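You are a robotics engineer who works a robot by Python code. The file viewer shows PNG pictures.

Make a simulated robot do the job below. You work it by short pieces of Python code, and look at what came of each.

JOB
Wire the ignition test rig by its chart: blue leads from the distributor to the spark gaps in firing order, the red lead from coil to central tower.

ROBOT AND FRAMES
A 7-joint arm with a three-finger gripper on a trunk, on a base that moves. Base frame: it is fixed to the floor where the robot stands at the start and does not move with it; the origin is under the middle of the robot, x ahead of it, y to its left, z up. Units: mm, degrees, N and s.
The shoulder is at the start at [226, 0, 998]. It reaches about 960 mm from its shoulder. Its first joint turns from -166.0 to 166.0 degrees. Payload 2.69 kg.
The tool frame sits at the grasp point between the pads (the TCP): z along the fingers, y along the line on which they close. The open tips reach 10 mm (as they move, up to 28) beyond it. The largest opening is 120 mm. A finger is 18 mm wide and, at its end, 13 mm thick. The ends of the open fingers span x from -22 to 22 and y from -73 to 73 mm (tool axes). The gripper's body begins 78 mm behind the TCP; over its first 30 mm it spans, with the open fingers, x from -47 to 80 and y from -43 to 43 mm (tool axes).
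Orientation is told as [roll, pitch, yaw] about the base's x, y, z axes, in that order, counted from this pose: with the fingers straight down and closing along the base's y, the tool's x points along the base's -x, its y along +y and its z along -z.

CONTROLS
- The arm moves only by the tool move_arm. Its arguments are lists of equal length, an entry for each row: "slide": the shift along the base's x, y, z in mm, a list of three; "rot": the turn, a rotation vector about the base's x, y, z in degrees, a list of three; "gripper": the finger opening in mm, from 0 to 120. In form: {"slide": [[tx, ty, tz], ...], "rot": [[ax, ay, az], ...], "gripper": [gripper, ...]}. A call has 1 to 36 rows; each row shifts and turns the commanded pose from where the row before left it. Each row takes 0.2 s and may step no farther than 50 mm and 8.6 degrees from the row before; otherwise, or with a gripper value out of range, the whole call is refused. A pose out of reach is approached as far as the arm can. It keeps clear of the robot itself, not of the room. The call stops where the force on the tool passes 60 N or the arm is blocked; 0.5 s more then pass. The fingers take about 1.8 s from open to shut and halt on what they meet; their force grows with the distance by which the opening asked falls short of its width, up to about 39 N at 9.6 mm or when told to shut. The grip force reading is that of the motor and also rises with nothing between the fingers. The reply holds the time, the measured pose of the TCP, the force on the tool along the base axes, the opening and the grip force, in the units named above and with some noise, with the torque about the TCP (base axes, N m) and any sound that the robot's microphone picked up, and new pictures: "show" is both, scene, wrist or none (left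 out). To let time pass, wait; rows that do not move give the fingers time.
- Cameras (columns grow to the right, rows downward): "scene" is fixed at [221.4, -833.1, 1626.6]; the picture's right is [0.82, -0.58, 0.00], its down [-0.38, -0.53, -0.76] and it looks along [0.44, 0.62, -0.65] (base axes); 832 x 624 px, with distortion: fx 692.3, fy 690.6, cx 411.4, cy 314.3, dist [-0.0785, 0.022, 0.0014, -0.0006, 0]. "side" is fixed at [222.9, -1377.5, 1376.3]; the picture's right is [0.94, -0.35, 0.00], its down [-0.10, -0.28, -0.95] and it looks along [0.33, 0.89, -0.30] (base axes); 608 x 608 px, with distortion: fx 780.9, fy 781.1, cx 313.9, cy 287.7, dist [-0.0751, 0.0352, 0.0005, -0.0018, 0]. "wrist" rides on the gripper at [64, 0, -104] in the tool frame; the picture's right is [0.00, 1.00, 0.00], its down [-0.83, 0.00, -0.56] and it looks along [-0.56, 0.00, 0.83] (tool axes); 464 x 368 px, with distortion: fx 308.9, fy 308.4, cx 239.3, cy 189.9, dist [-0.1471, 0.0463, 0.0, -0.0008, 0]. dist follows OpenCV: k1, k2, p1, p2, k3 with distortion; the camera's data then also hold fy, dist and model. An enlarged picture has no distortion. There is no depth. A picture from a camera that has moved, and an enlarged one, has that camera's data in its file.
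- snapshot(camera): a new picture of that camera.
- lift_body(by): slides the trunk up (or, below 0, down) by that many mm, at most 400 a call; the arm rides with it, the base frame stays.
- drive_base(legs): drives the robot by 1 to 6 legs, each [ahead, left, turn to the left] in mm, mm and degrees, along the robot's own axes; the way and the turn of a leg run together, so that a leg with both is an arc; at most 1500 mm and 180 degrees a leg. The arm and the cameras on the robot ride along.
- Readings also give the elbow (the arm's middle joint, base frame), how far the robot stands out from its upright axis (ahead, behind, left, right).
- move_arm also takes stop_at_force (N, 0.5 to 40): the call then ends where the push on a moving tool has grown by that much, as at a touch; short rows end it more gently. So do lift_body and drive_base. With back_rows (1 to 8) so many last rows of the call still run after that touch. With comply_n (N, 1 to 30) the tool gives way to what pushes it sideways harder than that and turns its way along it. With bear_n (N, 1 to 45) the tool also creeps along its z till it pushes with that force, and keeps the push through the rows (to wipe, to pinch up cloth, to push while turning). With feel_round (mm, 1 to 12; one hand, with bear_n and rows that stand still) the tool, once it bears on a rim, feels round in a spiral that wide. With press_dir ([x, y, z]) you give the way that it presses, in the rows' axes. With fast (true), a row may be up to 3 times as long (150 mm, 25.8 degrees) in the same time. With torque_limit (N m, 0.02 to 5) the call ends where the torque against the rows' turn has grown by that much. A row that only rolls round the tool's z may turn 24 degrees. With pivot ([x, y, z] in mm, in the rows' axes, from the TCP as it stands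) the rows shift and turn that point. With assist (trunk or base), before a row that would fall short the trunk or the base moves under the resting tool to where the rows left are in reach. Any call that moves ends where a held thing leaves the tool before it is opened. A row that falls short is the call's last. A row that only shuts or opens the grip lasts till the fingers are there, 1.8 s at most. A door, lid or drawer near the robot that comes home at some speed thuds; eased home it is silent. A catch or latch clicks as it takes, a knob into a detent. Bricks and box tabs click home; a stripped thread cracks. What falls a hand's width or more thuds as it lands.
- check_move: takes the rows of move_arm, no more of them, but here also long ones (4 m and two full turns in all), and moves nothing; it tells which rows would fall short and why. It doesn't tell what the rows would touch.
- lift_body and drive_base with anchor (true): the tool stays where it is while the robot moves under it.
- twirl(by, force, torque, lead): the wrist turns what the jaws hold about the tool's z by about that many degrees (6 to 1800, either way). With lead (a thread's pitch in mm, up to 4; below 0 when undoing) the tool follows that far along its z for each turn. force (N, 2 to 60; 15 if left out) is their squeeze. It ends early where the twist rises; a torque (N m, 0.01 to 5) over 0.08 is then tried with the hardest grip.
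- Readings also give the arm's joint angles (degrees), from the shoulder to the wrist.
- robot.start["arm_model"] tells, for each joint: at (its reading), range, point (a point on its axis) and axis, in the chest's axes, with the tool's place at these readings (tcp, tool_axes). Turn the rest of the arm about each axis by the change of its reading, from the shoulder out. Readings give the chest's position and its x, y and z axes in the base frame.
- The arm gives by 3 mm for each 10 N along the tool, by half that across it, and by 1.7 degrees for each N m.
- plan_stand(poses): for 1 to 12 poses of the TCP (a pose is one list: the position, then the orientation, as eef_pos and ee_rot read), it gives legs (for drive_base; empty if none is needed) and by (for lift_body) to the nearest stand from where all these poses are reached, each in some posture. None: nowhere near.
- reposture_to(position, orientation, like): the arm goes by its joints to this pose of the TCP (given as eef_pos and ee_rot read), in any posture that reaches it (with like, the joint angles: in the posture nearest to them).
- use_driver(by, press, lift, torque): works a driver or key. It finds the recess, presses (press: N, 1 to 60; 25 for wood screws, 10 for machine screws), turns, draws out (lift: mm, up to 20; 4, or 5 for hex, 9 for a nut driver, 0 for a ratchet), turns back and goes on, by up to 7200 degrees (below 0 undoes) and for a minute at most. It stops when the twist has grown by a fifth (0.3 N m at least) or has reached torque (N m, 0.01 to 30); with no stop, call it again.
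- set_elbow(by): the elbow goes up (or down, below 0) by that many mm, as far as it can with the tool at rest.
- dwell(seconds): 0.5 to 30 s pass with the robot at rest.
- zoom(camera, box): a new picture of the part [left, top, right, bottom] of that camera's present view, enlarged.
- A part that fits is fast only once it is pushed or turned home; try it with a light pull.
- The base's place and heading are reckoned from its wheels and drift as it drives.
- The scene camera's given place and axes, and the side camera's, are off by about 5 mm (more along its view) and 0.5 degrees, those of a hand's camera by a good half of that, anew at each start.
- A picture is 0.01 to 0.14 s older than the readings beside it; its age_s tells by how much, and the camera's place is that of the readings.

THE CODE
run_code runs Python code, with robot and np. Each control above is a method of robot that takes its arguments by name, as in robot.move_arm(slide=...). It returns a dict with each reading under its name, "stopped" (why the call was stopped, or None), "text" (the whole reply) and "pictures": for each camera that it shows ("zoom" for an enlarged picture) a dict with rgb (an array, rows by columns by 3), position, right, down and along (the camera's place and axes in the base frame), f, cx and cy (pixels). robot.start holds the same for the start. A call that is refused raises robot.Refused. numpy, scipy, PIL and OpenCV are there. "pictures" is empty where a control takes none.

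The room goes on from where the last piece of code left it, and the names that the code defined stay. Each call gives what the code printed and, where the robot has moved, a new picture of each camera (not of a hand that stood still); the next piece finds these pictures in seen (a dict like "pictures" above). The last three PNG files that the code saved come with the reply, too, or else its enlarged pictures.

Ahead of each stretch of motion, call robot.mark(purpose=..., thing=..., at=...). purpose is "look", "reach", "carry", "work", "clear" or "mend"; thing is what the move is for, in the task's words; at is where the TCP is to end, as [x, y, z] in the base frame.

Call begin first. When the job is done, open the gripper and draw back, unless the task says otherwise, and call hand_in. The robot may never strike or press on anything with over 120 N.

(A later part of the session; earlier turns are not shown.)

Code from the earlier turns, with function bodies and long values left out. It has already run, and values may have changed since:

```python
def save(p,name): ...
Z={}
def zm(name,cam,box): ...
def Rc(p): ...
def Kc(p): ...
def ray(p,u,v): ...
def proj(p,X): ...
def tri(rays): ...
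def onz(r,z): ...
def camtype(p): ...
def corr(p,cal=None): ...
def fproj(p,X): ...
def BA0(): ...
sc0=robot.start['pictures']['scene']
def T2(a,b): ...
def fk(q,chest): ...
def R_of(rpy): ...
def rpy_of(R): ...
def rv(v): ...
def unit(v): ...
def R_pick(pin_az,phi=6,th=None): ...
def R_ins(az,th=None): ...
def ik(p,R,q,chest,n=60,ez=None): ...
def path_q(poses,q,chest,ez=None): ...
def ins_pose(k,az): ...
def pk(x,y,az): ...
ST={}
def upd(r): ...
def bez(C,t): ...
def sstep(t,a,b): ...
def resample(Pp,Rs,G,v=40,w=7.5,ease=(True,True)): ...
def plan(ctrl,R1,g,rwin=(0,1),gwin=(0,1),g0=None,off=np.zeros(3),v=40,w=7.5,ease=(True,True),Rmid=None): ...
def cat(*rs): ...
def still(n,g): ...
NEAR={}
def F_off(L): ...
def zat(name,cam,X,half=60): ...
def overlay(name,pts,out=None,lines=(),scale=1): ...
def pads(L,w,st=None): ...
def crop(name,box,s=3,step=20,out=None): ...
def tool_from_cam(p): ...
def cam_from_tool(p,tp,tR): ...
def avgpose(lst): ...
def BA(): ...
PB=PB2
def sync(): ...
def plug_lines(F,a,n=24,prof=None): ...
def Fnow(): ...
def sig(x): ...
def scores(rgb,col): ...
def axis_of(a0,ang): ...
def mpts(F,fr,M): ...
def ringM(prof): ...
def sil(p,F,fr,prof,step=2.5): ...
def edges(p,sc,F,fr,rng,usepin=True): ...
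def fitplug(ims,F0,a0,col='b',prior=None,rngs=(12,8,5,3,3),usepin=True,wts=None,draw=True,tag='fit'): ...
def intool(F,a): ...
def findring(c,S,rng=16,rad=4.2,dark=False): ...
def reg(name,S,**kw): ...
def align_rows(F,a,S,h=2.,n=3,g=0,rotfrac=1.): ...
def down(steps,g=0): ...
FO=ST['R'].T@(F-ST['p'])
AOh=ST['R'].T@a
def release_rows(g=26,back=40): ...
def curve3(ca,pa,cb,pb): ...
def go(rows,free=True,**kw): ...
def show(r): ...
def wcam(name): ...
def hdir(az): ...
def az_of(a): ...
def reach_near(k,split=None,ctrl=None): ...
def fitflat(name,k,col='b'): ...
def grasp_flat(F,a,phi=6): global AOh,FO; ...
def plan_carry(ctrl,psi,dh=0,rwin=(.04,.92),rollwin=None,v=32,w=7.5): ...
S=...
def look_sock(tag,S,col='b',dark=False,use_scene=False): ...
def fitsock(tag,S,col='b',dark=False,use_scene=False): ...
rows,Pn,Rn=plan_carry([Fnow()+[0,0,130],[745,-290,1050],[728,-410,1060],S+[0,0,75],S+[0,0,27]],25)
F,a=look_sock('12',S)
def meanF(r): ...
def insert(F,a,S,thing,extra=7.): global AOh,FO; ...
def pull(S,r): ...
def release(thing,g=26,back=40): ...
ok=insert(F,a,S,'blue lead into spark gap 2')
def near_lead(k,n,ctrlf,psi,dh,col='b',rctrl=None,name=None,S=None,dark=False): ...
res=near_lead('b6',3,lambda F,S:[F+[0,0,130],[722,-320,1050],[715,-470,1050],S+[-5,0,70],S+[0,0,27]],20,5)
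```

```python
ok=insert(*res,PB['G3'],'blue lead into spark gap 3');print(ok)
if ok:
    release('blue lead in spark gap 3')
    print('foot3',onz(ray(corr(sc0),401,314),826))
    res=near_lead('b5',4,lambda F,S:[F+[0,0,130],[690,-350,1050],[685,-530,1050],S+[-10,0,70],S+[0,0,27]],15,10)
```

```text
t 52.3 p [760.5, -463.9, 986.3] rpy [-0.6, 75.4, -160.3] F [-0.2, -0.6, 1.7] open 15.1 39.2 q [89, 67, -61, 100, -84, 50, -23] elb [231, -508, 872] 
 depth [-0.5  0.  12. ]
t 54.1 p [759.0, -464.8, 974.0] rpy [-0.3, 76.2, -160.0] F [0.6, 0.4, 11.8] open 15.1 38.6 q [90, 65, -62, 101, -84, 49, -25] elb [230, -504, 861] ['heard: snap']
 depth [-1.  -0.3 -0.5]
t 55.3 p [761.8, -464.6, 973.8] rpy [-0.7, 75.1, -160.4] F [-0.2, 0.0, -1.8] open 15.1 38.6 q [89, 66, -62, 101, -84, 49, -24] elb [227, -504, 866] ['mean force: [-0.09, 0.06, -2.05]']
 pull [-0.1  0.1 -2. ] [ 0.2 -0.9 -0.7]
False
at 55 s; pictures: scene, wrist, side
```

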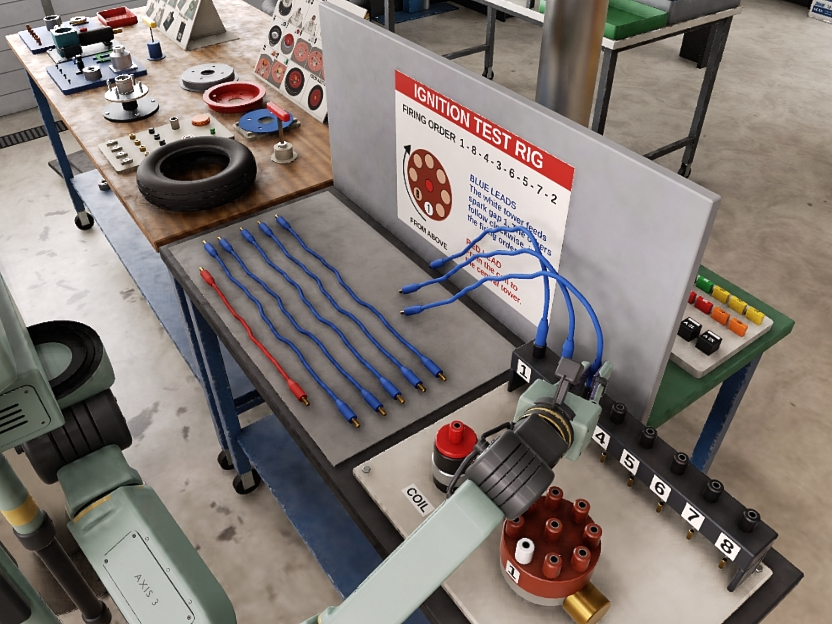

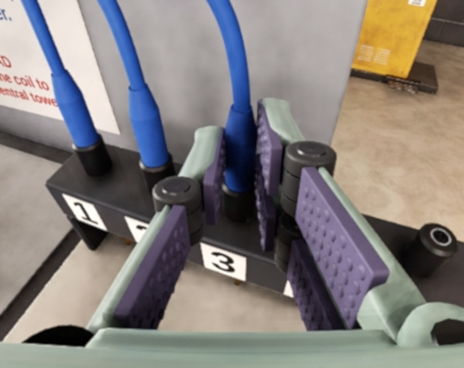

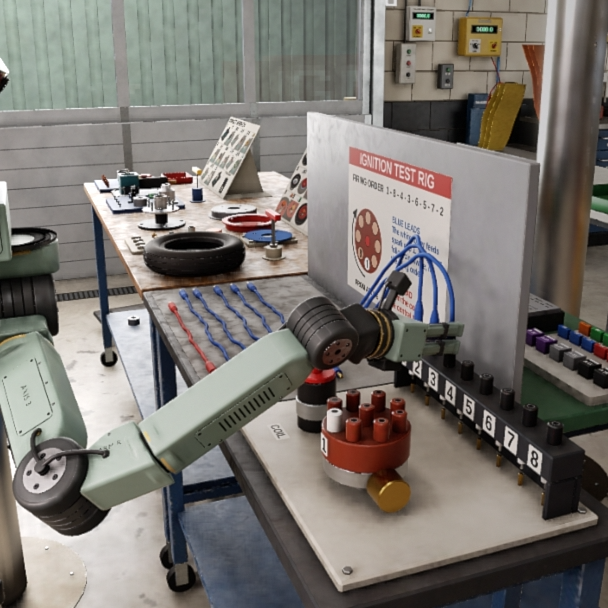

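```python
def pull(S,r):
    f=r['force'][2]
    for i in range(3):
        up=(f+5.2)/1.8
        r=go(cat(down([-up*.55,-up*.45]),still(3,0)),free=False);f=meanF(r)[2];h=Fnow()[2]-S[2];print(' pull',f,Fnow()-S)
        if h>2: return False
        if f<-3.5: return True
    return False
ok=pull(PB['G3'],ST['r']);print(ok)
if ok:
    release('blue lead in spark gap 3')
    print('foot3',onz(ray(corr(sc0),401,314),826))
    res=near_lead('b5',4,lambda F,S:[F+[0,0,130],[690,-350,1050],[685,-530,1050],S+[-10,0,70],S+[0,0,27]],15,10)
```

```text
t 56.4 p [762.3, -464.6, 974.1] rpy [-1.2, 74.6, -160.9] F [-1.8, -0.8, -10.6] open 15.1 38.5 q [89, 67, -62, 100, -84, 50, -24] elb [230, -505, 866] ['mean force: [-1.48, 0.1, -9.01]']
 pull -9.01 [ 0.8 -0.2 -0.9]
True
t 57.7 p [723.2, -478.8, 983.7] rpy [-0.6, 75.1, -160.3] F [-0.2, -0.2, -0.3] open 25.6 0.1 q [94, 65, -60, 103, -81, 52, -26] elb [203, -506, 863] 
foot3 [734.5 -75.7 826. ]
17 every row is in reach
t 61.5 p [695.3, -202.0, 891.0] rpy [6.3, -15.1, -92.6] F [0.5, -0.4, -0.4] open 23.0 0.1 q [51, 110, -87, 105, -84, 97, -35] elb [434, -412, 1123] 
wp4 (374, 464, 3) 684.6 253.6 373.4
plug [ 698.  -233.7  830.2] diff [-0. -1.  0.] az -90.3 {'n': [192], 'med': 0.19}
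t 63.5 p [695.9, -203.5, 853.3] rpy [6.8, -14.7, -92.1] F [1.0, -0.3, 2.6] open 14.6 38.7 q [52, 107, -90, 107, -87, 94, -34] elb [437, -419, 1102] ['mean force: [0.69, -0.15, 2.03]']
in hand (array([-22.9,   0.1,  30. ]), 'tilt 14.9 side 0.0')
21 roll -68 every row is in reach
t 68.1 p [759.8, -511.1, 1001.5] rpy [0.6, 75.1, -164.3] F [-0.5, 0.2, -0.7] open 14.6 38.7 q [89, 70, -59, 96, -85, 50, -22] elb [230, -512, 887] 
wg4 (374, 464, 3) 706.9 230.1 222.4
wrist ring [232.8 277.4] shift [0.1 0.1 0.1] 88
wrist+grasp (array([-23.7,  -0.4,  30.3]), 'tilt 13.7 side -0.0') [0.2 0.6 9.7] [ 1.2  0.5 57.3] {'n': [174], 'med': 0.59}
both (array([-23.2,  -0.4,  30.3]), 'tilt 15.0 side 0.0') tip-socket [ 0.7  0.8 10.2] lean [-0.1  0.1 57.3] {'n': [167, 107], 'med': 0.39}
at 68 s; pictures: scene, wrist, side, wg4.png, dg4.png, fit.png
```

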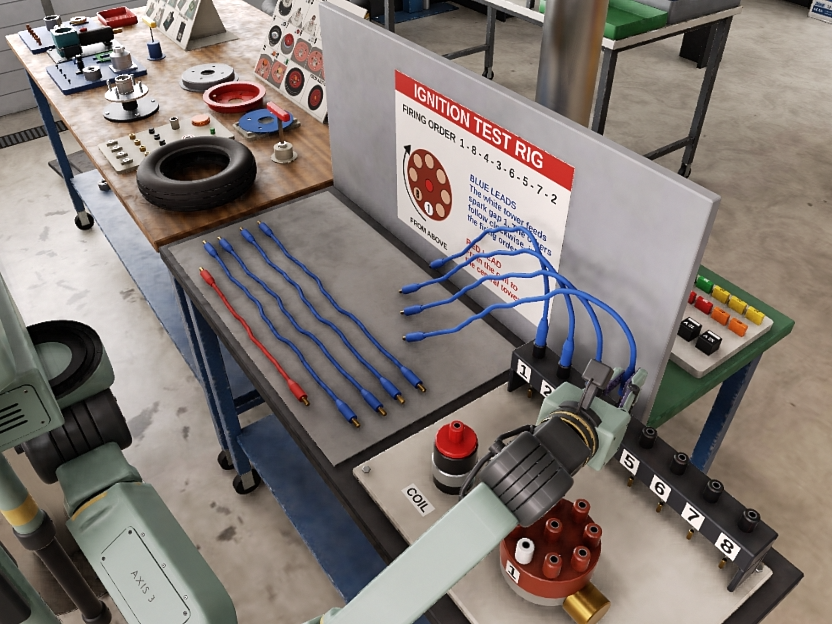

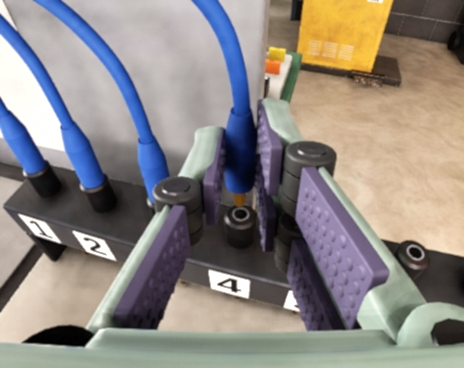

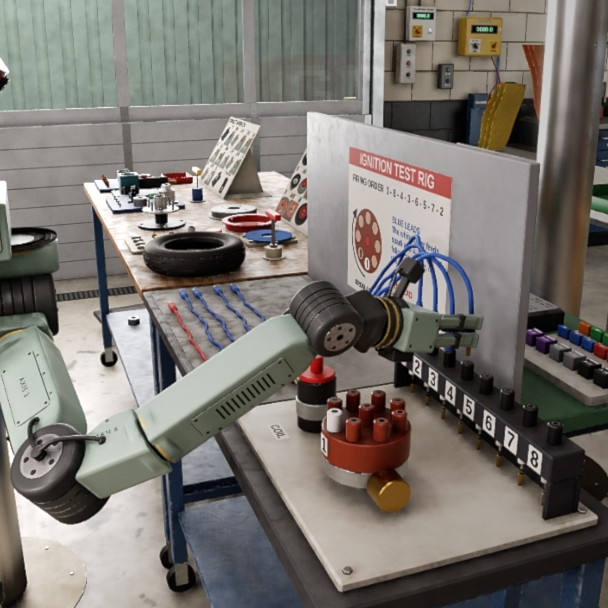

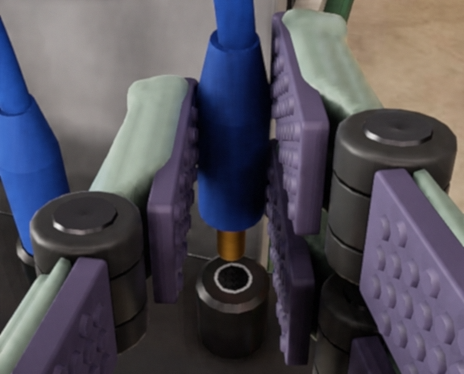

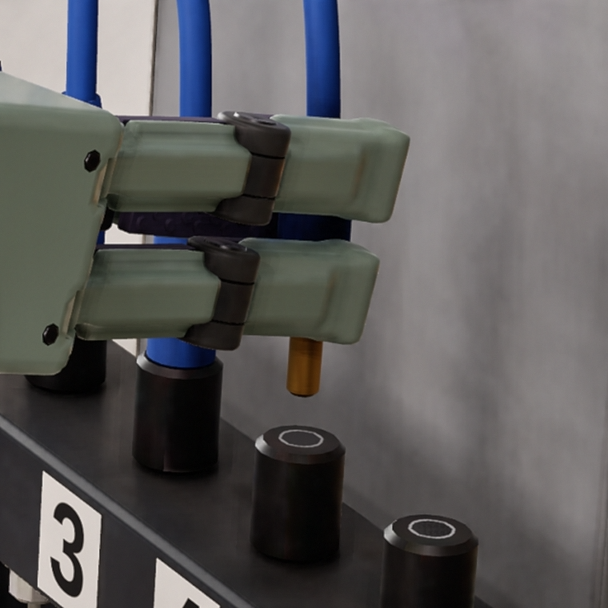

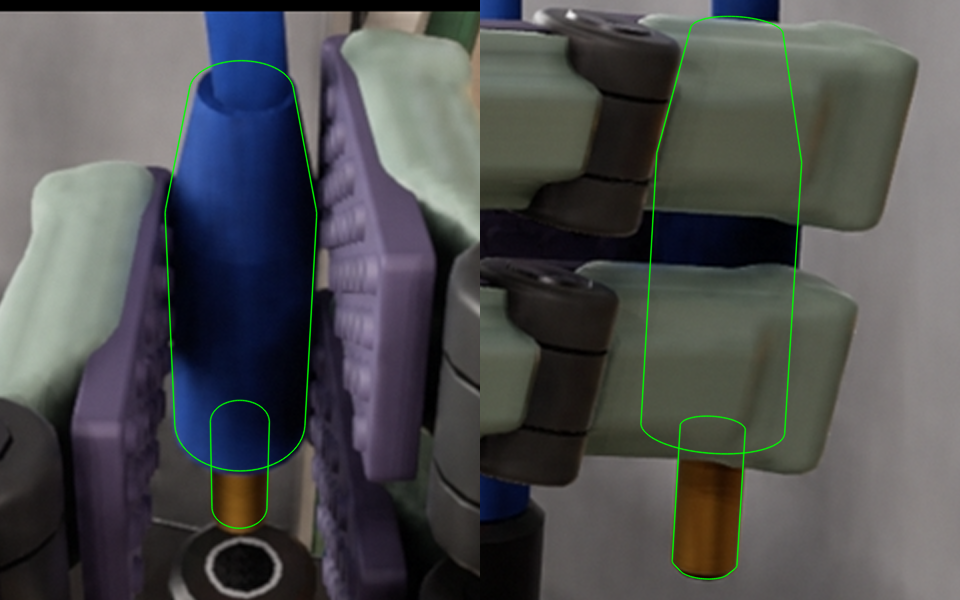

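```python
ok=insert(*res,PB['G4'],'blue lead into spark gap 4');print(ok)
if ok:
    release('blue lead in spark gap 4')
    print('foot4',onz(ray(corr(sc0),404,338),826))
    F0=Fnow();hov=NEAR['b4'][0]+[0,0,38]
    res=near_lead('b4',5,lambda F,S:[F+[0,0,140],[655,-370,1060],[660,-590,1050],S+[-15,0,70],S+[0,0,27]],15,15,rctrl=[F0+[-50,20,45],hov+[-15,-20,110],hov])
```

```text
t 70.0 p [759.4, -512.4, 988.0] rpy [-1.3, 75.3, -166.1] F [3.4, -0.7, 1.6] open 14.6 38.8 q [90, 68, -60, 96, -85, 49, -23] elb [225, -511, 877] 
 depth [ 0.3 -0.7 11.4]
t 71.7 p [758.7, -511.3, 974.4] rpy [-0.6, 76.1, -165.5] F [5.9, -0.5, 12.4] open 14.6 38.7 q [90, 66, -60, 97, -86, 48, -25] elb [224, -504, 864] ['heard: snap']
 depth [ 0.4  0.1 -0.6]
t 72.9 p [759.5, -511.7, 975.0] rpy [-1.5, 74.5, -166.2] F [-0.1, 0.4, -7.4] open 14.6 39.4 q [90, 67, -60, 97, -86, 49, -24] elb [226, -507, 875] ['mean force: [0.3, 0.24, -5.75]']
 pull -5.75 [ 0.   0.8 -0.2]
True
t 74.2 p [721.7, -522.1, 984.9] rpy [-1.5, 75.3, -166.1] F [0.2, 0.4, 0.1] open 25.6 0.1 q [95, 66, -59, 100, -83, 52, -25] elb [197, -507, 865] 
foot4 [ 703.3 -129.1  826. ]
17 every row is in reach
t 78.2 p [653.4, -203.8, 892.2] rpy [6.1, -15.5, -92.2] F [-0.4, -0.8, -0.6] open 22.1 0.1 q [56, 111, -85, 114, -82, 97, -31] elb [409, -428, 1127] 
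wp5 (374, 464, 3) 684.6 253.6 373.4
plug [ 658.8 -233.5  830.2] diff [ 0.8 -0.1  0. ] az -90.3 {'n': [193], 'med': 0.22}
t 80.3 p [657.0, -205.2, 854.3] rpy [6.4, -15.1, -91.8] F [-0.2, -0.6, 2.2] open 14.8 38.6 q [56, 108, -89, 115, -86, 94, -30] elb [417, -434, 1110] ['mean force: [0.64, -0.53, 1.81]']
in hand (array([-21.4,  -0.6,  30.2]), 'tilt 15.2 side 0.3')
22 roll -69 every row is in reach
t 85.1 p [759.3, -561.6, 1000.6] rpy [-0.3, 75.1, -165.1] F [-0.4, -1.3, 0.0] open 14.8 38.8 q [87, 70, -56, 87, -80, 54, -32] elb [241, -512, 892] 
wg5 (374, 464, 3) 706.9 230.1 222.4
wrist ring [233.5 272.3] shift [-0.   0.8  0.1] 93
wrist+grasp (array([-22. ,  -1. ,  30.1]), 'tilt 13.3 side 0.5') [-0.7  0.7 10.3] [ 1.7  0.1 57.3] {'n': [166], 'med': 0.79}
both (array([-22.6,  -1. ,  31.2]), 'tilt 14.7 side 0.4') tip-socket [0.6 1.  9.4] lean [ 0.3 -0.2 57.3] {'n': [163, 97], 'med': 0.41}
at 86 s; pictures: scene, wrist, side, wg5.png, dg5.png, fit.png
```

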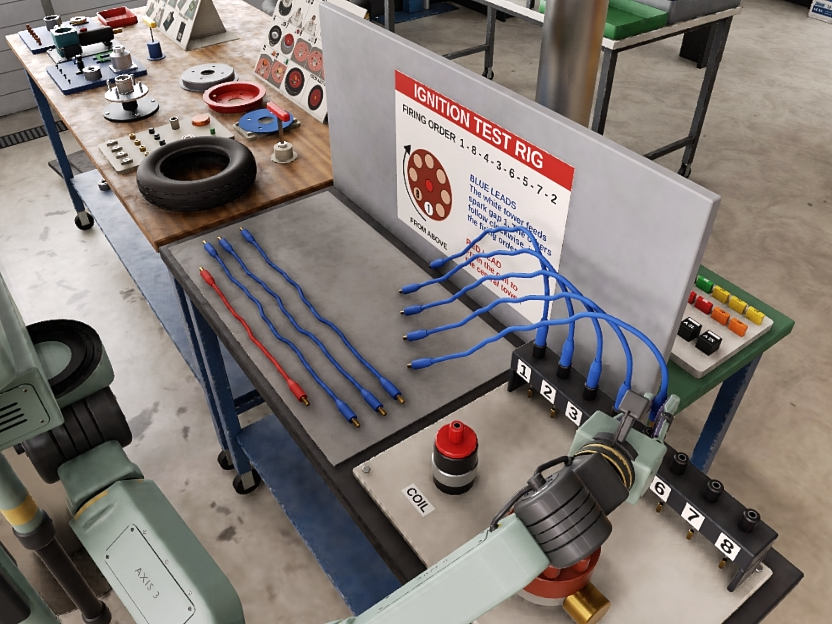

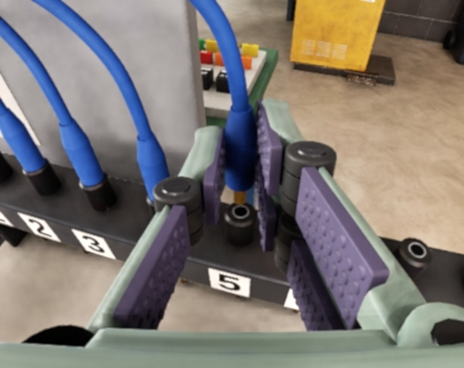

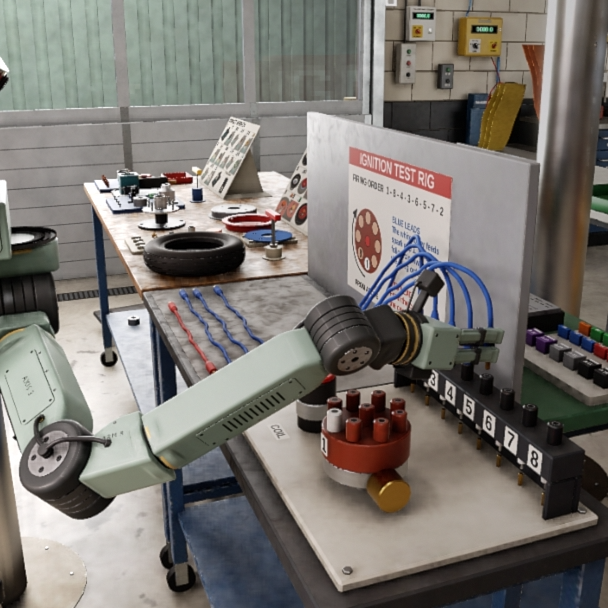

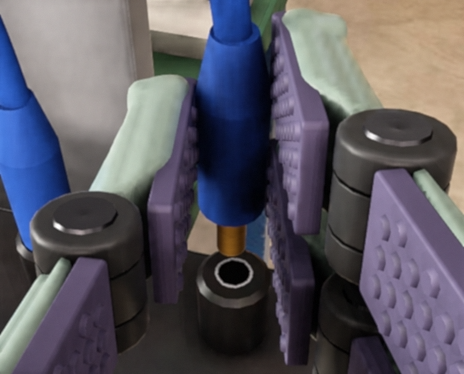

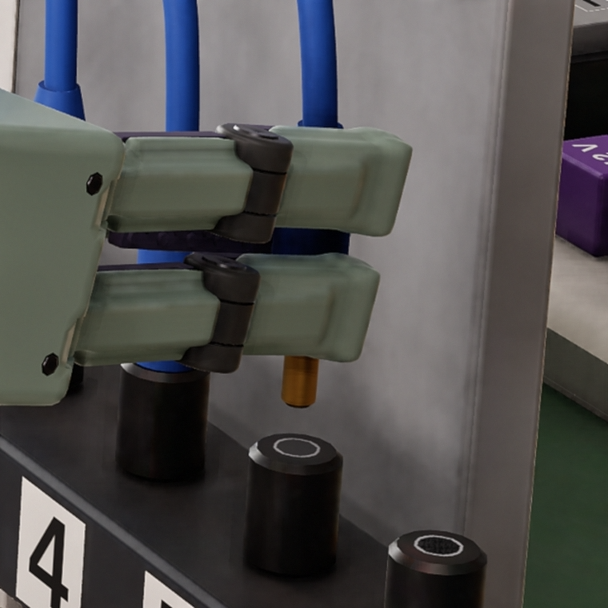

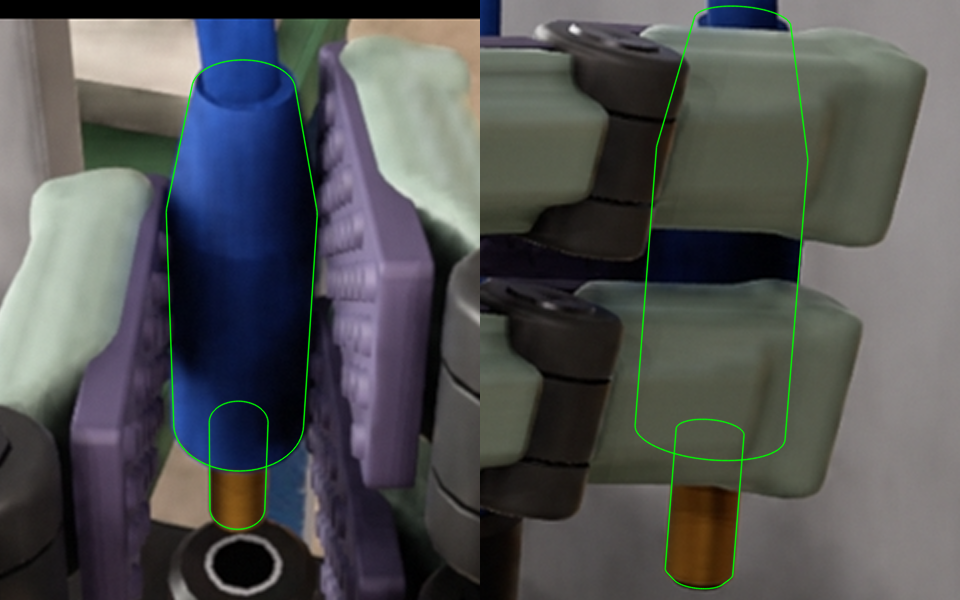

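```python
def bias(): z=ST['R'][:,2];return .5*unit([z[0],z[1],0])
ok=insert(*res,PB['G5']+bias(),'blue lead into spark gap 5');print(ok)
if ok:
    release('blue lead in spark gap 5')
    print('foot5',onz(ray(corr(sc0),407,366),826))
    F0=Fnow();hov=NEAR['b3'][0]+[0,0,38]
    res=near_lead('b3',6,lambda F,S:[F+[0,0,150],[622,-380,1060],[645,-630,1050],S+[-20,0,70],S+[0,0,27]],12,20,rctrl=[F0+[-70,20,70],hov+[-10,-20,150],hov])
```

```text
t 87.2 p [758.9, -562.3, 985.0] rpy [2.0, 75.6, -163.2] F [0.5, 0.7, 1.6] open 14.8 39.2 q [88, 68, -56, 88, -81, 52, -33] elb [236, -507, 880] 
 depth [0.  0.1 9.7]
t 88.9 p [757.4, -561.3, 973.4] rpy [2.2, 76.3, -163.0] F [0.8, 1.5, 11.8] open 14.8 38.8 q [88, 66, -57, 88, -81, 52, -34] elb [236, -506, 868] ['heard: snap']
 depth [-0.1  1.  -1.1]
t 90.0 p [759.3, -561.1, 974.1] rpy [1.4, 75.0, -163.7] F [-0.4, 0.8, -7.6] open 14.8 39.0 q [88, 67, -57, 88, -81, 53, -33] elb [236, -507, 875] ['mean force: [0.47, 0.74, -5.33]']
 pull -5.33 [ 0.1  1.1 -0.8]
True
t 91.4 p [719.8, -570.5, 982.5] rpy [0.4, 75.4, -164.8] F [-0.6, -0.5, 0.1] open 25.7 0.1 q [93, 66, -56, 91, -79, 55, -33] elb [207, -506, 867] 
foot5 [ 669.1 -186.1  826. ]
18 every row is in reach
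t 95.3 p [616.3, -204.2, 892.1] rpy [6.1, -15.2, -91.7] F [1.1, -0.8, -0.4] open 22.8 0.0 q [60, 112, -82, 121, -80, 96, -28] elb [388, -443, 1136] 
wp6 (374, 464, 3) 684.6 253.6 373.4
plug [ 618.1 -232.9  830.2] diff [ 0.2 -0.   0. ] az -90.4 {'n': [195], 'med': 0.24}
t 97.5 p [616.3, -203.9, 855.0] rpy [6.2, -14.8, -92.0] F [2.6, -1.6, 2.5] open 14.7 39.3 q [60, 109, -87, 123, -84, 93, -26] elb [395, -445, 1116] ['mean force: [2.56, -0.6, 2.76]']
in hand (array([-21.6,  -0.5,  30.7]), 'tilt 14.9 side 0.1')
23 roll -72 every row is in reach
t 102.4 p [757.6, -610.9, 999.3] rpy [-0.9, 75.2, -168.8] F [-0.5, -0.7, -1.3] open 14.7 38.9 q [86, 71, -54, 79, -78, 54, -36] elb [245, -515, 898] 
wg6 (374, 464, 3) 706.9 230.1 222.4
wrist ring [229.4 267.1] shift [-0.3 -0.  -0.2] 77
wrist+grasp (array([-23. ,  -0.3,  30.4]), 'tilt 14.1 side -0.0') [-0.8 -0.5  9. ] [ 0.7  0.1 57.3] {'n': [175], 'med': 0.87}
both (array([-22.7,  -0.3,  30.1]), 'tilt 14.7 side 0.0') tip-socket [-0.9 -0.5  9.3] lean [ 0.2 -0.  57.3] {'n': [172, 101], 'med': 0.38}
at 102 s; pictures: scene, wrist, side, wg6.png, dg6.png, fit.png
```

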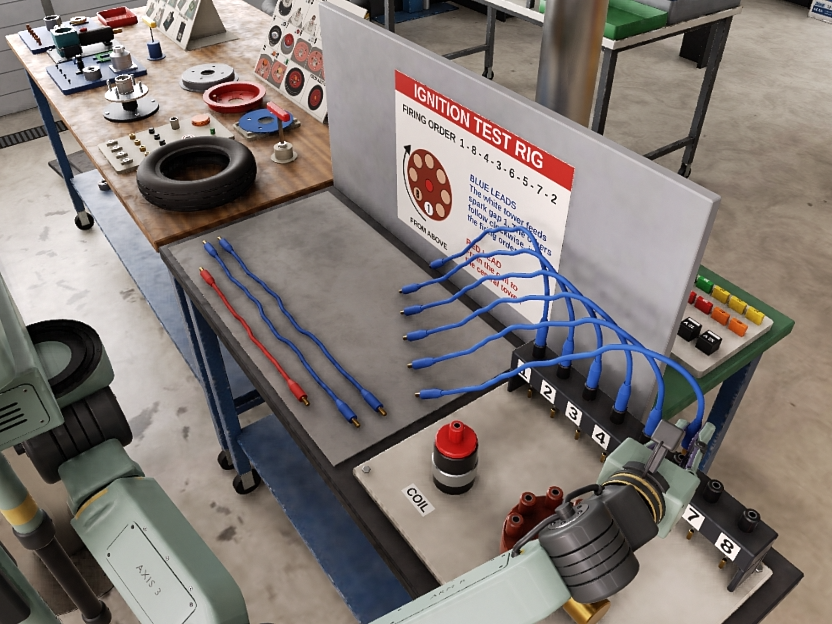

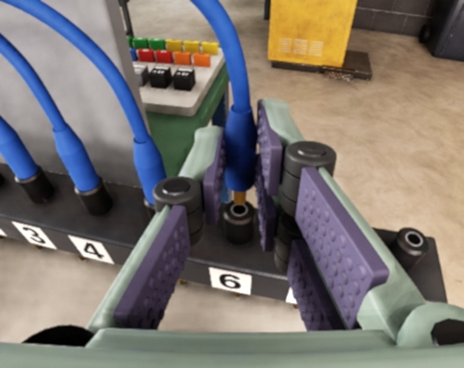

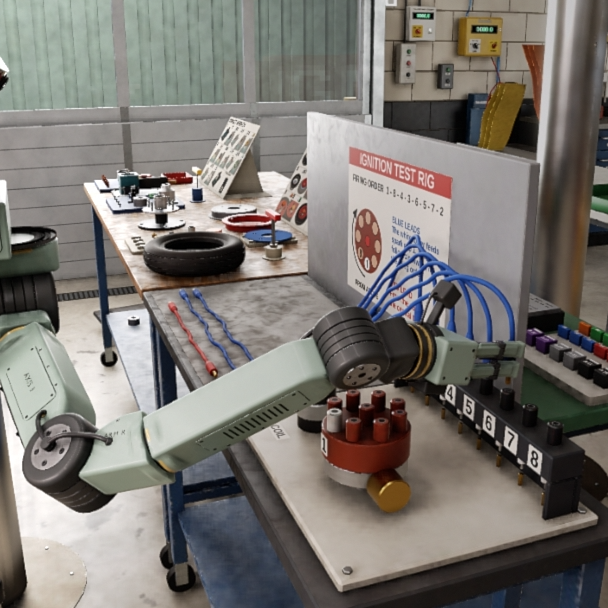

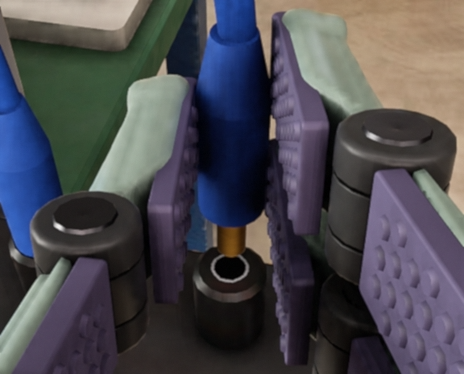

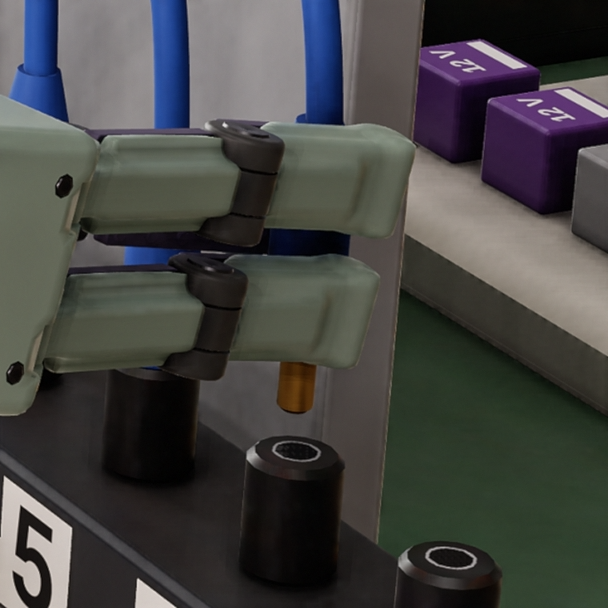

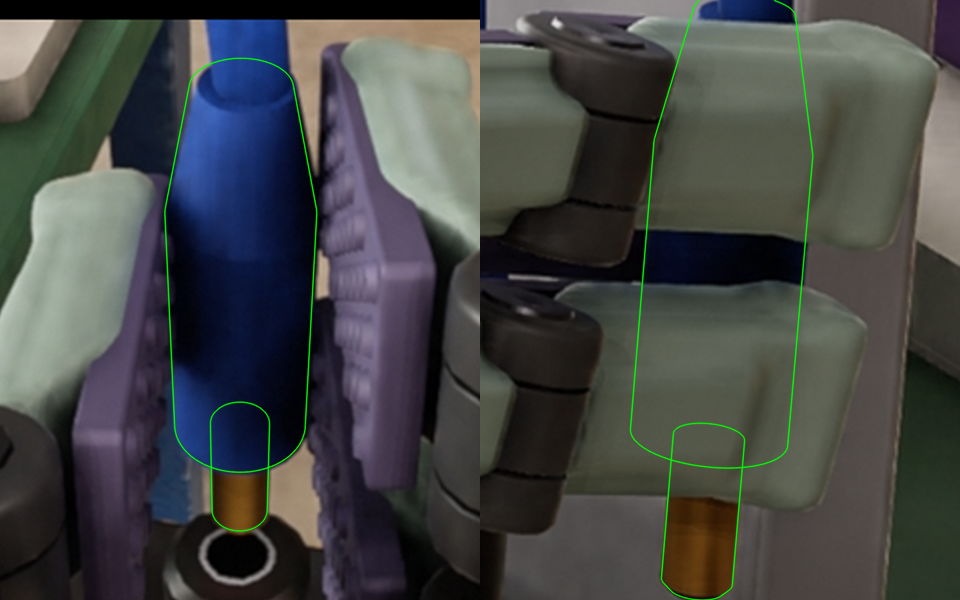

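```python
ok=insert(*res,PB['G6']+bias(),'blue lead into spark gap 6');print(ok)
if ok:
    release('blue lead in spark gap 6')
print('foot6',onz(ray(corr(sc0),414,395),826))
def tract(C,f0):
    Q=bez(C,np.linspace(0,1,400));f=np.array(f0,float);out=[]
    for i,q in enumerate(Q):
        l=np.interp(i/400,[0,.12,.3,.55,1],[565,535,450,385,385])-.3*max(0,q[2]-972)
        d=q[:2]-f;n=np.linalg.norm(d)
        if n>l: f=f+d/n*(n-l)
        if i%50==0 or i==399: out.append(np.r_[q,f].round(0))
    return np.array(out)
S=PB['G5'];F=NEAR['b4'][0];print(tract([F,F+[0,0,140],[655,-370,1060],[660,-590,1050],S+[-15,0,70],S+[0,0,27]],[658,332])[-1])
S=PB['G6'];F=NEAR['b3'][0];print(tract([F,F+[0,0,150],[622,-380,1060],[645,-630,1050],S+[-20,0,70],S+[0,0,27]],[618,332])[-1])
S=PB['G7'];F=NEAR['b2'][0];print(tract([F,F+[0,0,170],[585,-390,1070],[630,-670,1050],S+[-25,0,70],S+[0,0,27]],[568,328]))
S=PB['G8'];F=NEAR['b1'][0];print(tract([F,F+[0,0,190],[520,-400,1070],[480,-700,1050],[500,-900,1040],[680,-800,1040],S+[-10,-5,65],S+[0,0,27]],[537,332]))
```

```text
t 104.1 p [758.3, -610.6, 986.1] rpy [-0.3, 75.5, -168.2] F [1.0, -0.4, 2.1] open 14.7 38.5 q [87, 70, -54, 80, -79, 54, -37] elb [245, -511, 892] 
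 depth [-0.4 -0.2 11.2]
t 105.8 p [757.4, -610.4, 974.1] rpy [0.8, 76.2, -167.3] F [4.2, -2.0, 11.6] open 14.7 38.6 q [87, 68, -55, 80, -79, 53, -38] elb [242, -509, 879] ['heard: snap']
 depth [-0.8 -0.4 -0.9]
t 106.8 p [759.1, -611.3, 974.2] rpy [-0.8, 74.8, -168.7] F [-1.4, 0.2, -7.4] open 14.7 38.8 q [87, 69, -55, 80, -79, 54, -37] elb [245, -512, 887] ['mean force: [-0.25, -0.01, -5.21]']
 pull -5.21 [-0.7 -0.6 -0.8]
True
t 108.1 p [719.8, -619.5, 983.5] rpy [-0.7, 75.6, -168.5] F [-0.5, -0.3, -0.8] open 25.3 0.0 q [92, 68, -54, 84, -78, 56, -37] elb [212, -510, 876] 
foot6 [ 641.6 -243.7  826. ]
[ 782. -555.  972.  674. -189.]
[ 782. -605.  972.  649. -245.]
[[ 581. -237.  830.  568.  328.]
 [ 583. -260.  921.  569.  272.]
 [ 589. -322.  983.  573.  148.]
 [ 605. -408. 1019.  580.    7.]
 [ 632. -499. 1034.  590. -122.]
 [ 669. -578. 1032.  603. -216.]
 [ 712. -630. 1018.  616. -272.]
 [ 754. -653.  997.  624. -298.]
 [ 781. -655.  972.  626. -303.]]
[[ 538. -233.  830.  537.  332.]
 [ 532. -284.  956.  537.  249.]
 [ 522. -412. 1017.  533.   48.]
 [ 522. -566. 1040.  528. -156.]
 [ 547. -694. 1043.  530. -318.]
 [ 603. -762. 1036.  538. -402.]
 [ 678. -765. 1022.  542. -421.]
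 [ 748. -730. 1001.  542. -421.]
 [ 781. -705.  972.  542. -421.]]
at 108 s; pictures: scene, wrist, side
```

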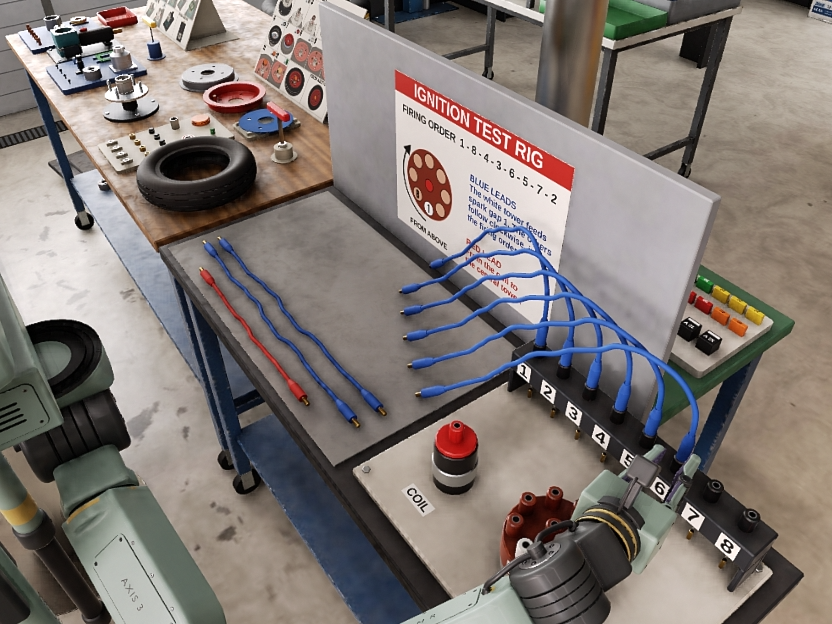

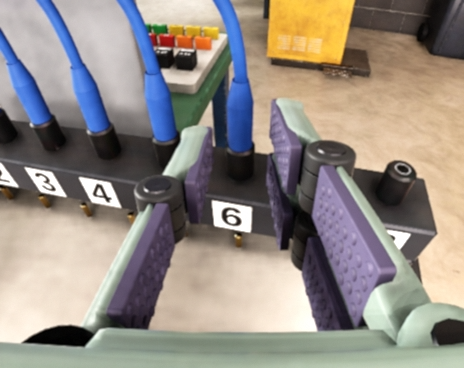

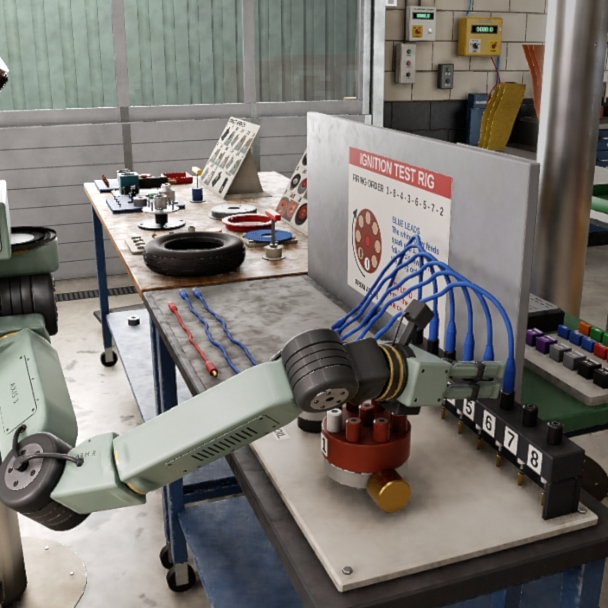

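```python
print('plate edge',[onz(ray(corr(Z['sc_near2']),*q),832) for q in[(300,622),(700,397)]],T2((sc0,353,470),(Z['sd_near1'],216,512))[0])
S=PB['G7'];F=NEAR['b2'][0]
c7=lambda F,S:[F+[0,0,180],[585,-390,1070],[615,-680,1060],[740,-735,1040],S+[-8,-8,65],S+[0,0,27]]
print(tract([F]+c7(F,S),[568,328]))
F0=Fnow();hov=F+[0,0,38];rc=[F0+[-90,20,80],[565,-380,1100],hov+[-5,-5,120],hov]
print(bez([F0]+rc,np.linspace(0,1,11)).round(0))
```

```text
plate edge [array([ 641.7, -310.8,  832. ]), array([ 773.6, -311.4,  832. ])] [ 488.9 -311.7  830.9]
[[ 581. -237.  830.  568.  328.]
 [ 583. -271.  939.  570.  261.]
 [ 593. -360. 1004.  575.  104.]
 [ 616. -472. 1035.  584.  -62.]
 [ 651. -575. 1043.  599. -203.]
 [ 695. -646. 1037.  614. -290.]
 [ 738. -675. 1020.  623. -322.]
 [ 768. -669.  998.  624. -325.]
 [ 781. -655.  972.  624. -325.]]
[[ 743. -613.  954.]
 [ 707. -595.  984.]
 [ 674. -559. 1010.]
 [ 645. -512. 1027.]
 [ 621. -459. 1035.]
 [ 602. -405. 1032.]
 [ 589. -353. 1017.]
 [ 582. -307.  992.]
 [ 579. -271.  957.]
 [ 579. -247.  915.]
 [ 581. -237.  868.]]
at 108 s; pictures: none, as the robot has not moved
```

```python
res=near_lead('b2',7,c7,10,23,rctrl=rc)
```

```text
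19 every row is in reach
t 112.2 p [578.5, -208.4, 890.9] rpy [6.2, -15.2, -91.3] F [0.3, 0.4, -0.2] open 22.5 0.0 q [65, 111, -79, 128, -79, 97, -25] elb [370, -457, 1130] 
wp7 (374, 464, 3) 684.6 253.6 373.4
plug [ 582.  -238.4  830.2] diff [ 0.6 -1.2  0. ] az -88.8 {'n': [191], 'med': 0.19}
t 114.3 p [579.0, -208.1, 854.0] rpy [6.5, -14.8, -90.2] F [1.3, 1.3, 2.5] open 15.1 38.7 q [64, 108, -84, 130, -84, 94, -25] elb [376, -463, 1114] ['mean force: [1.18, 1.07, 2.85]']
in hand (array([-22.4,  -0.7,  31.1]), 'tilt 14.8 side 0.3')
26 roll -75 every row is in reach
t 119.9 p [757.7, -659.4, 1001.5] rpy [0.4, 75.2, -169.1] F [0.3, 0.3, -1.3] open 15.1 38.2 q [83, 73, -50, 69, -77, 58, -43] elb [265, -517, 912] 
wg7 (374, 464, 3) 706.9 230.1 222.4
wrist ring [229.1 268.9] shift [-0.5 -0.5 -0.4] 75
wrist+grasp (array([-24.2,   0.1,  30.6]), 'tilt 13.4 side 0.2') [-1.2 -0.5  9.1] [ 1.4  0.3 57.3] {'n': [177], 'med': 0.99}
both (array([-24.4,   0.1,  30.6]), 'tilt 14.2 side 0.2') tip-socket [-1.  -0.5  8.9] lean [ 0.5  0.2 57.3] {'n': [176, 110], 'med': 0.59}
at 120 s; pictures: scene, wrist, side, wg7.png, dg7.png, fit.png
```

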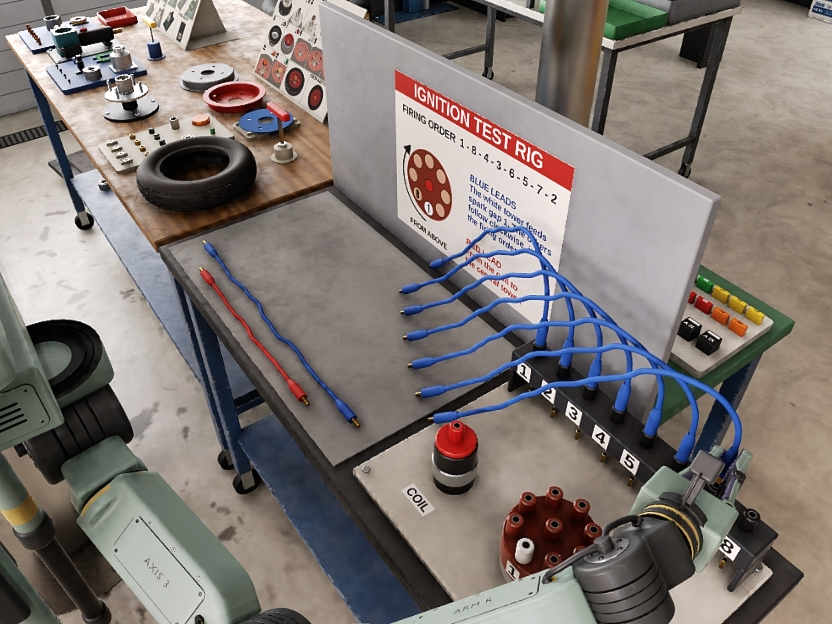

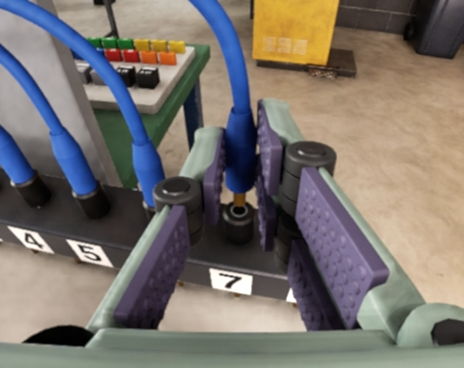

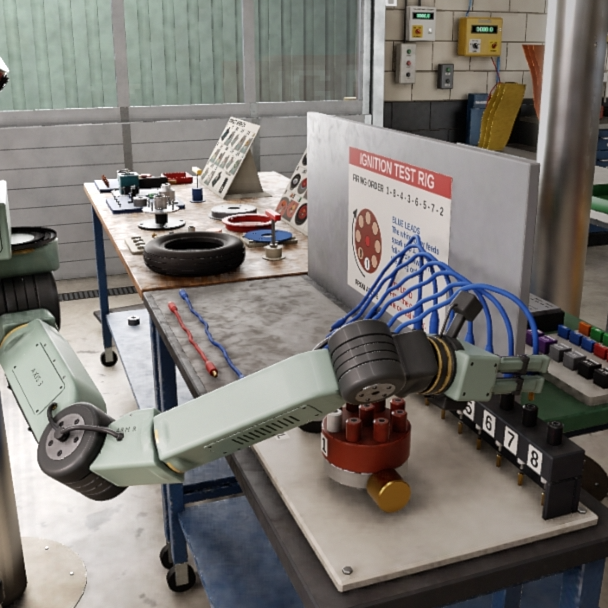

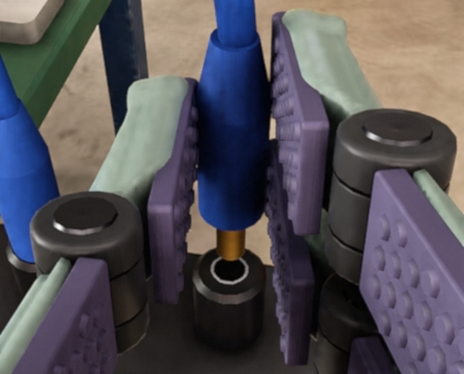

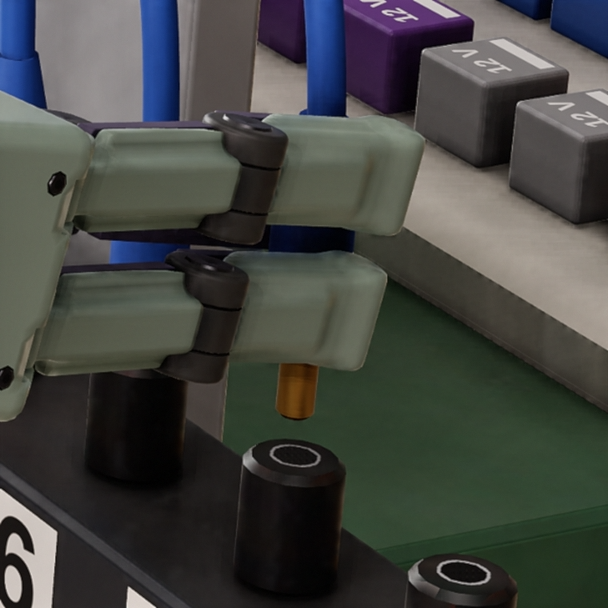

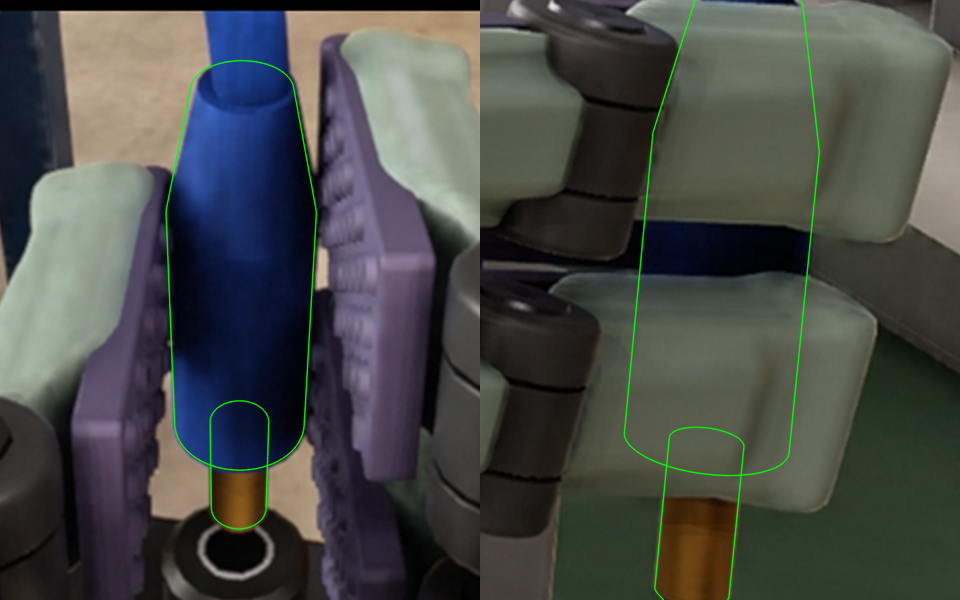

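```python
ok=insert(*res,PB['G7']+bias(),'blue lead into spark gap 7');print(ok)
if ok:
    release('blue lead in spark gap 7')
zat('s20','scene',[630,-280,850],half=55)
S=PB['G8'];F=NEAR['b1'][0]
c8=lambda F,S:[F+[0,0,190],[520,-400,1070],[455,-720,1050],[470,-950,1040],[680,-830,1040],S+[-10,-5,65],S+[0,0,27]]
print(tract([F]+c8(F,S),[537,332]))
```

```text
t 121.4 p [758.1, -658.8, 989.0] rpy [0.1, 75.9, -169.4] F [0.4, -0.8, 5.9] open 15.1 39.0 q [83, 71, -50, 70, -77, 57, -44] elb [262, -514, 902] 
 depth [-0.3  0.4 13.2]
t 123.3 p [757.7, -659.8, 975.2] rpy [0.9, 76.4, -168.8] F [2.4, -2.2, 9.2] open 15.1 38.7 q [84, 69, -50, 70, -77, 56, -45] elb [259, -508, 892] ['heard: snap']
 depth [-0.1 -0.2 -0.8]
t 124.3 p [760.0, -659.6, 976.0] rpy [0.0, 75.6, -169.5] F [2.9, -1.4, -2.1] open 15.1 38.8 q [84, 70, -51, 70, -77, 56, -44] elb [258, -511, 894] ['mean force: [2.06, -1.09, -1.64]']
 pull -1.64 [ 1.1 -0.2 -0.8]
t 125.4 p [760.2, -659.6, 976.1] rpy [-0.2, 75.1, -169.7] F [1.1, -1.7, -8.7] open 15.1 38.7 q [84, 70, -51, 70, -78, 56, -44] elb [263, -509, 896] ['mean force: [0.8, -1.59, -7.43]']
 pull -7.43 [ 0.3 -0.2 -0.3]
True
t 126.7 p [717.8, -667.0, 985.5] rpy [-0.1, 76.0, -169.9] F [-0.1, 0.6, -0.6] open 25.6 0.0 q [89, 69, -50, 74, -76, 59, -43] elb [232, -510, 887] 
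[[ 538. -233.  830.  537.  332.]
 [ 531. -285.  956.  537.  248.]
 [ 516. -419. 1017.  532.   41.]
 [ 510. -582. 1040.  524. -172.]
 [ 532. -718. 1043.  522. -342.]
 [ 590. -788. 1036.  528. -428.]
 [ 672. -784. 1022.  532. -442.]
 [ 747. -737. 1001.  532. -442.]
 [ 781. -705.  972.  532. -442.]]
at 127 s; pictures: scene, wrist, side, s20.png
```

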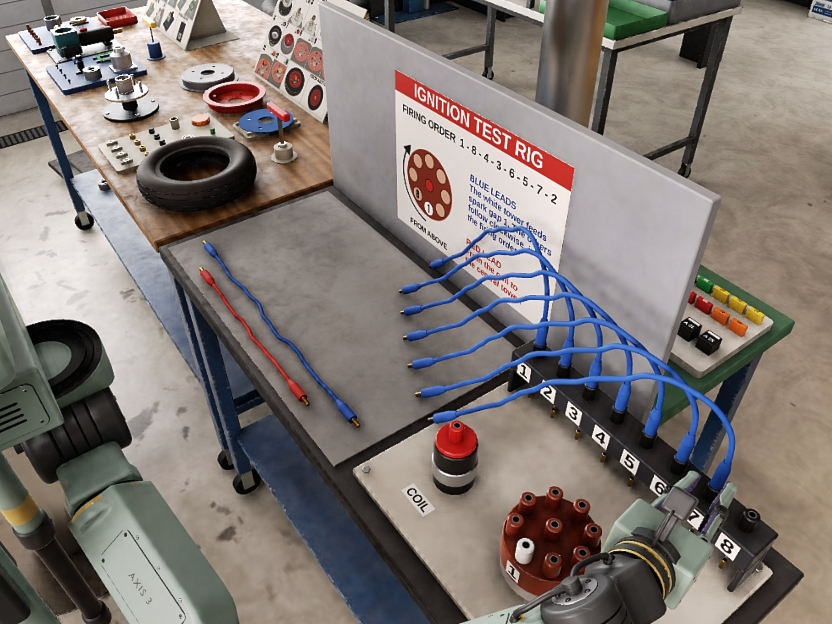

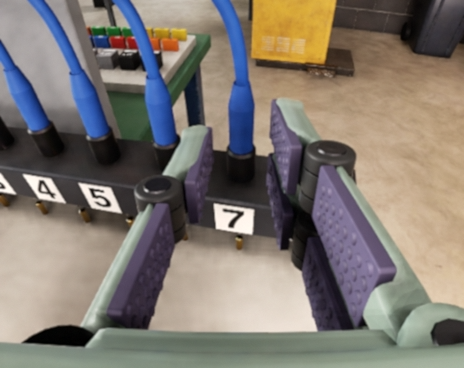

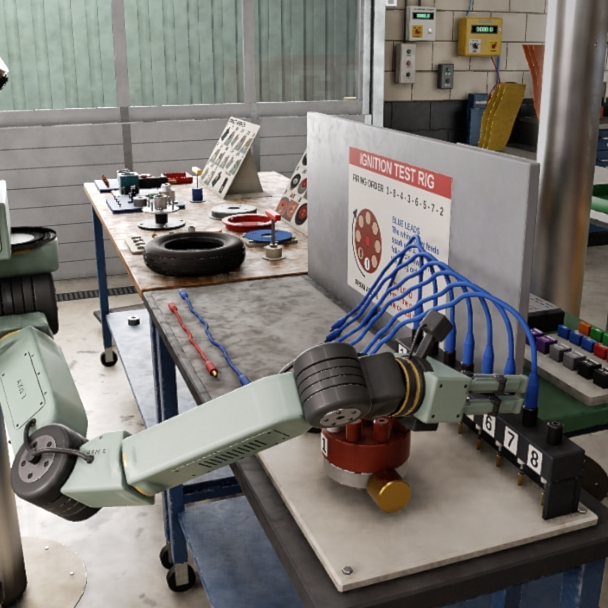

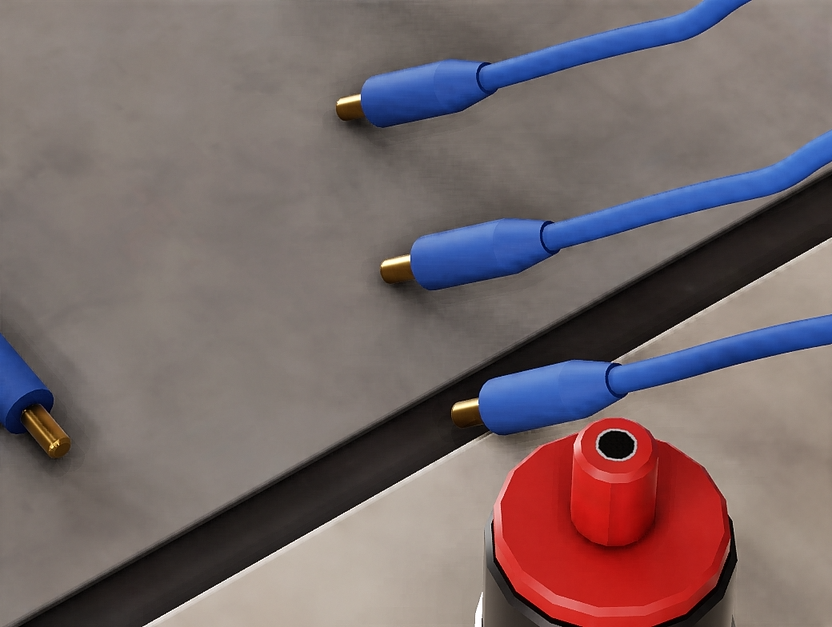

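```python
k='b1';n=8;name='blue lead for spark gap 8';S=PB['G8']
F0=Fnow();hov=NEAR[k][0]+[0,0,38];rc=[F0+[-110,10,80],[520,-390,1110],hov+[-5,-5,120],hov]
rows,Pn=reach_near(k,ctrl=rc)
robot.mark(purpose='reach',thing=name,at=(Pn[-1]-[0,0,38]).tolist());r=go(rows)
zm('wp8','wrist',[150,30,310,190]);wcam('wp8')
F,a=fitflat('wp8',k)
assert np.linalg.norm(F-NEAR[k][0])<3.5
r=grasp_flat(F,a)
rows,Pn,Rn=plan_carry(c8(Fnow(),S),8,0,rwin=(.02,.55),rollwin=(.03,.7),v=36)
zat('s21','scene',[700,-150,850],half=70);zat('d21','side',[700,-150,850],half=60)
```

```text
19 every row is in reach
t 130.8 p [536.7, -203.2, 891.5] rpy [6.3, -15.1, -92.4] F [-0.8, 0.0, 0.7] open 22.5 0.0 q [68, 112, -76, 135, -76, 96, -20] elb [352, -464, 1138] 
wp8 (374, 464, 3) 684.6 253.6 373.4
plug [ 537.6 -234.3  830.2] diff [-0.1 -1.7  0. ] az -90.3 {'n': [192], 'med': 0.2}
t 132.9 p [536.5, -203.8, 855.0] rpy [6.3, -15.2, -92.0] F [0.8, -0.6, 3.0] open 15.0 38.8 q [67, 110, -82, 137, -81, 94, -18] elb [358, -468, 1124] ['mean force: [0.51, -0.92, 2.79]']
in hand (array([-23. ,  -1.4,  31.6]), 'tilt 15.3 side 0.2')
30 roll -76 every row is in reach
at 133 s; pictures: scene, wrist, side, fit.png, s21.png, d21.png
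```

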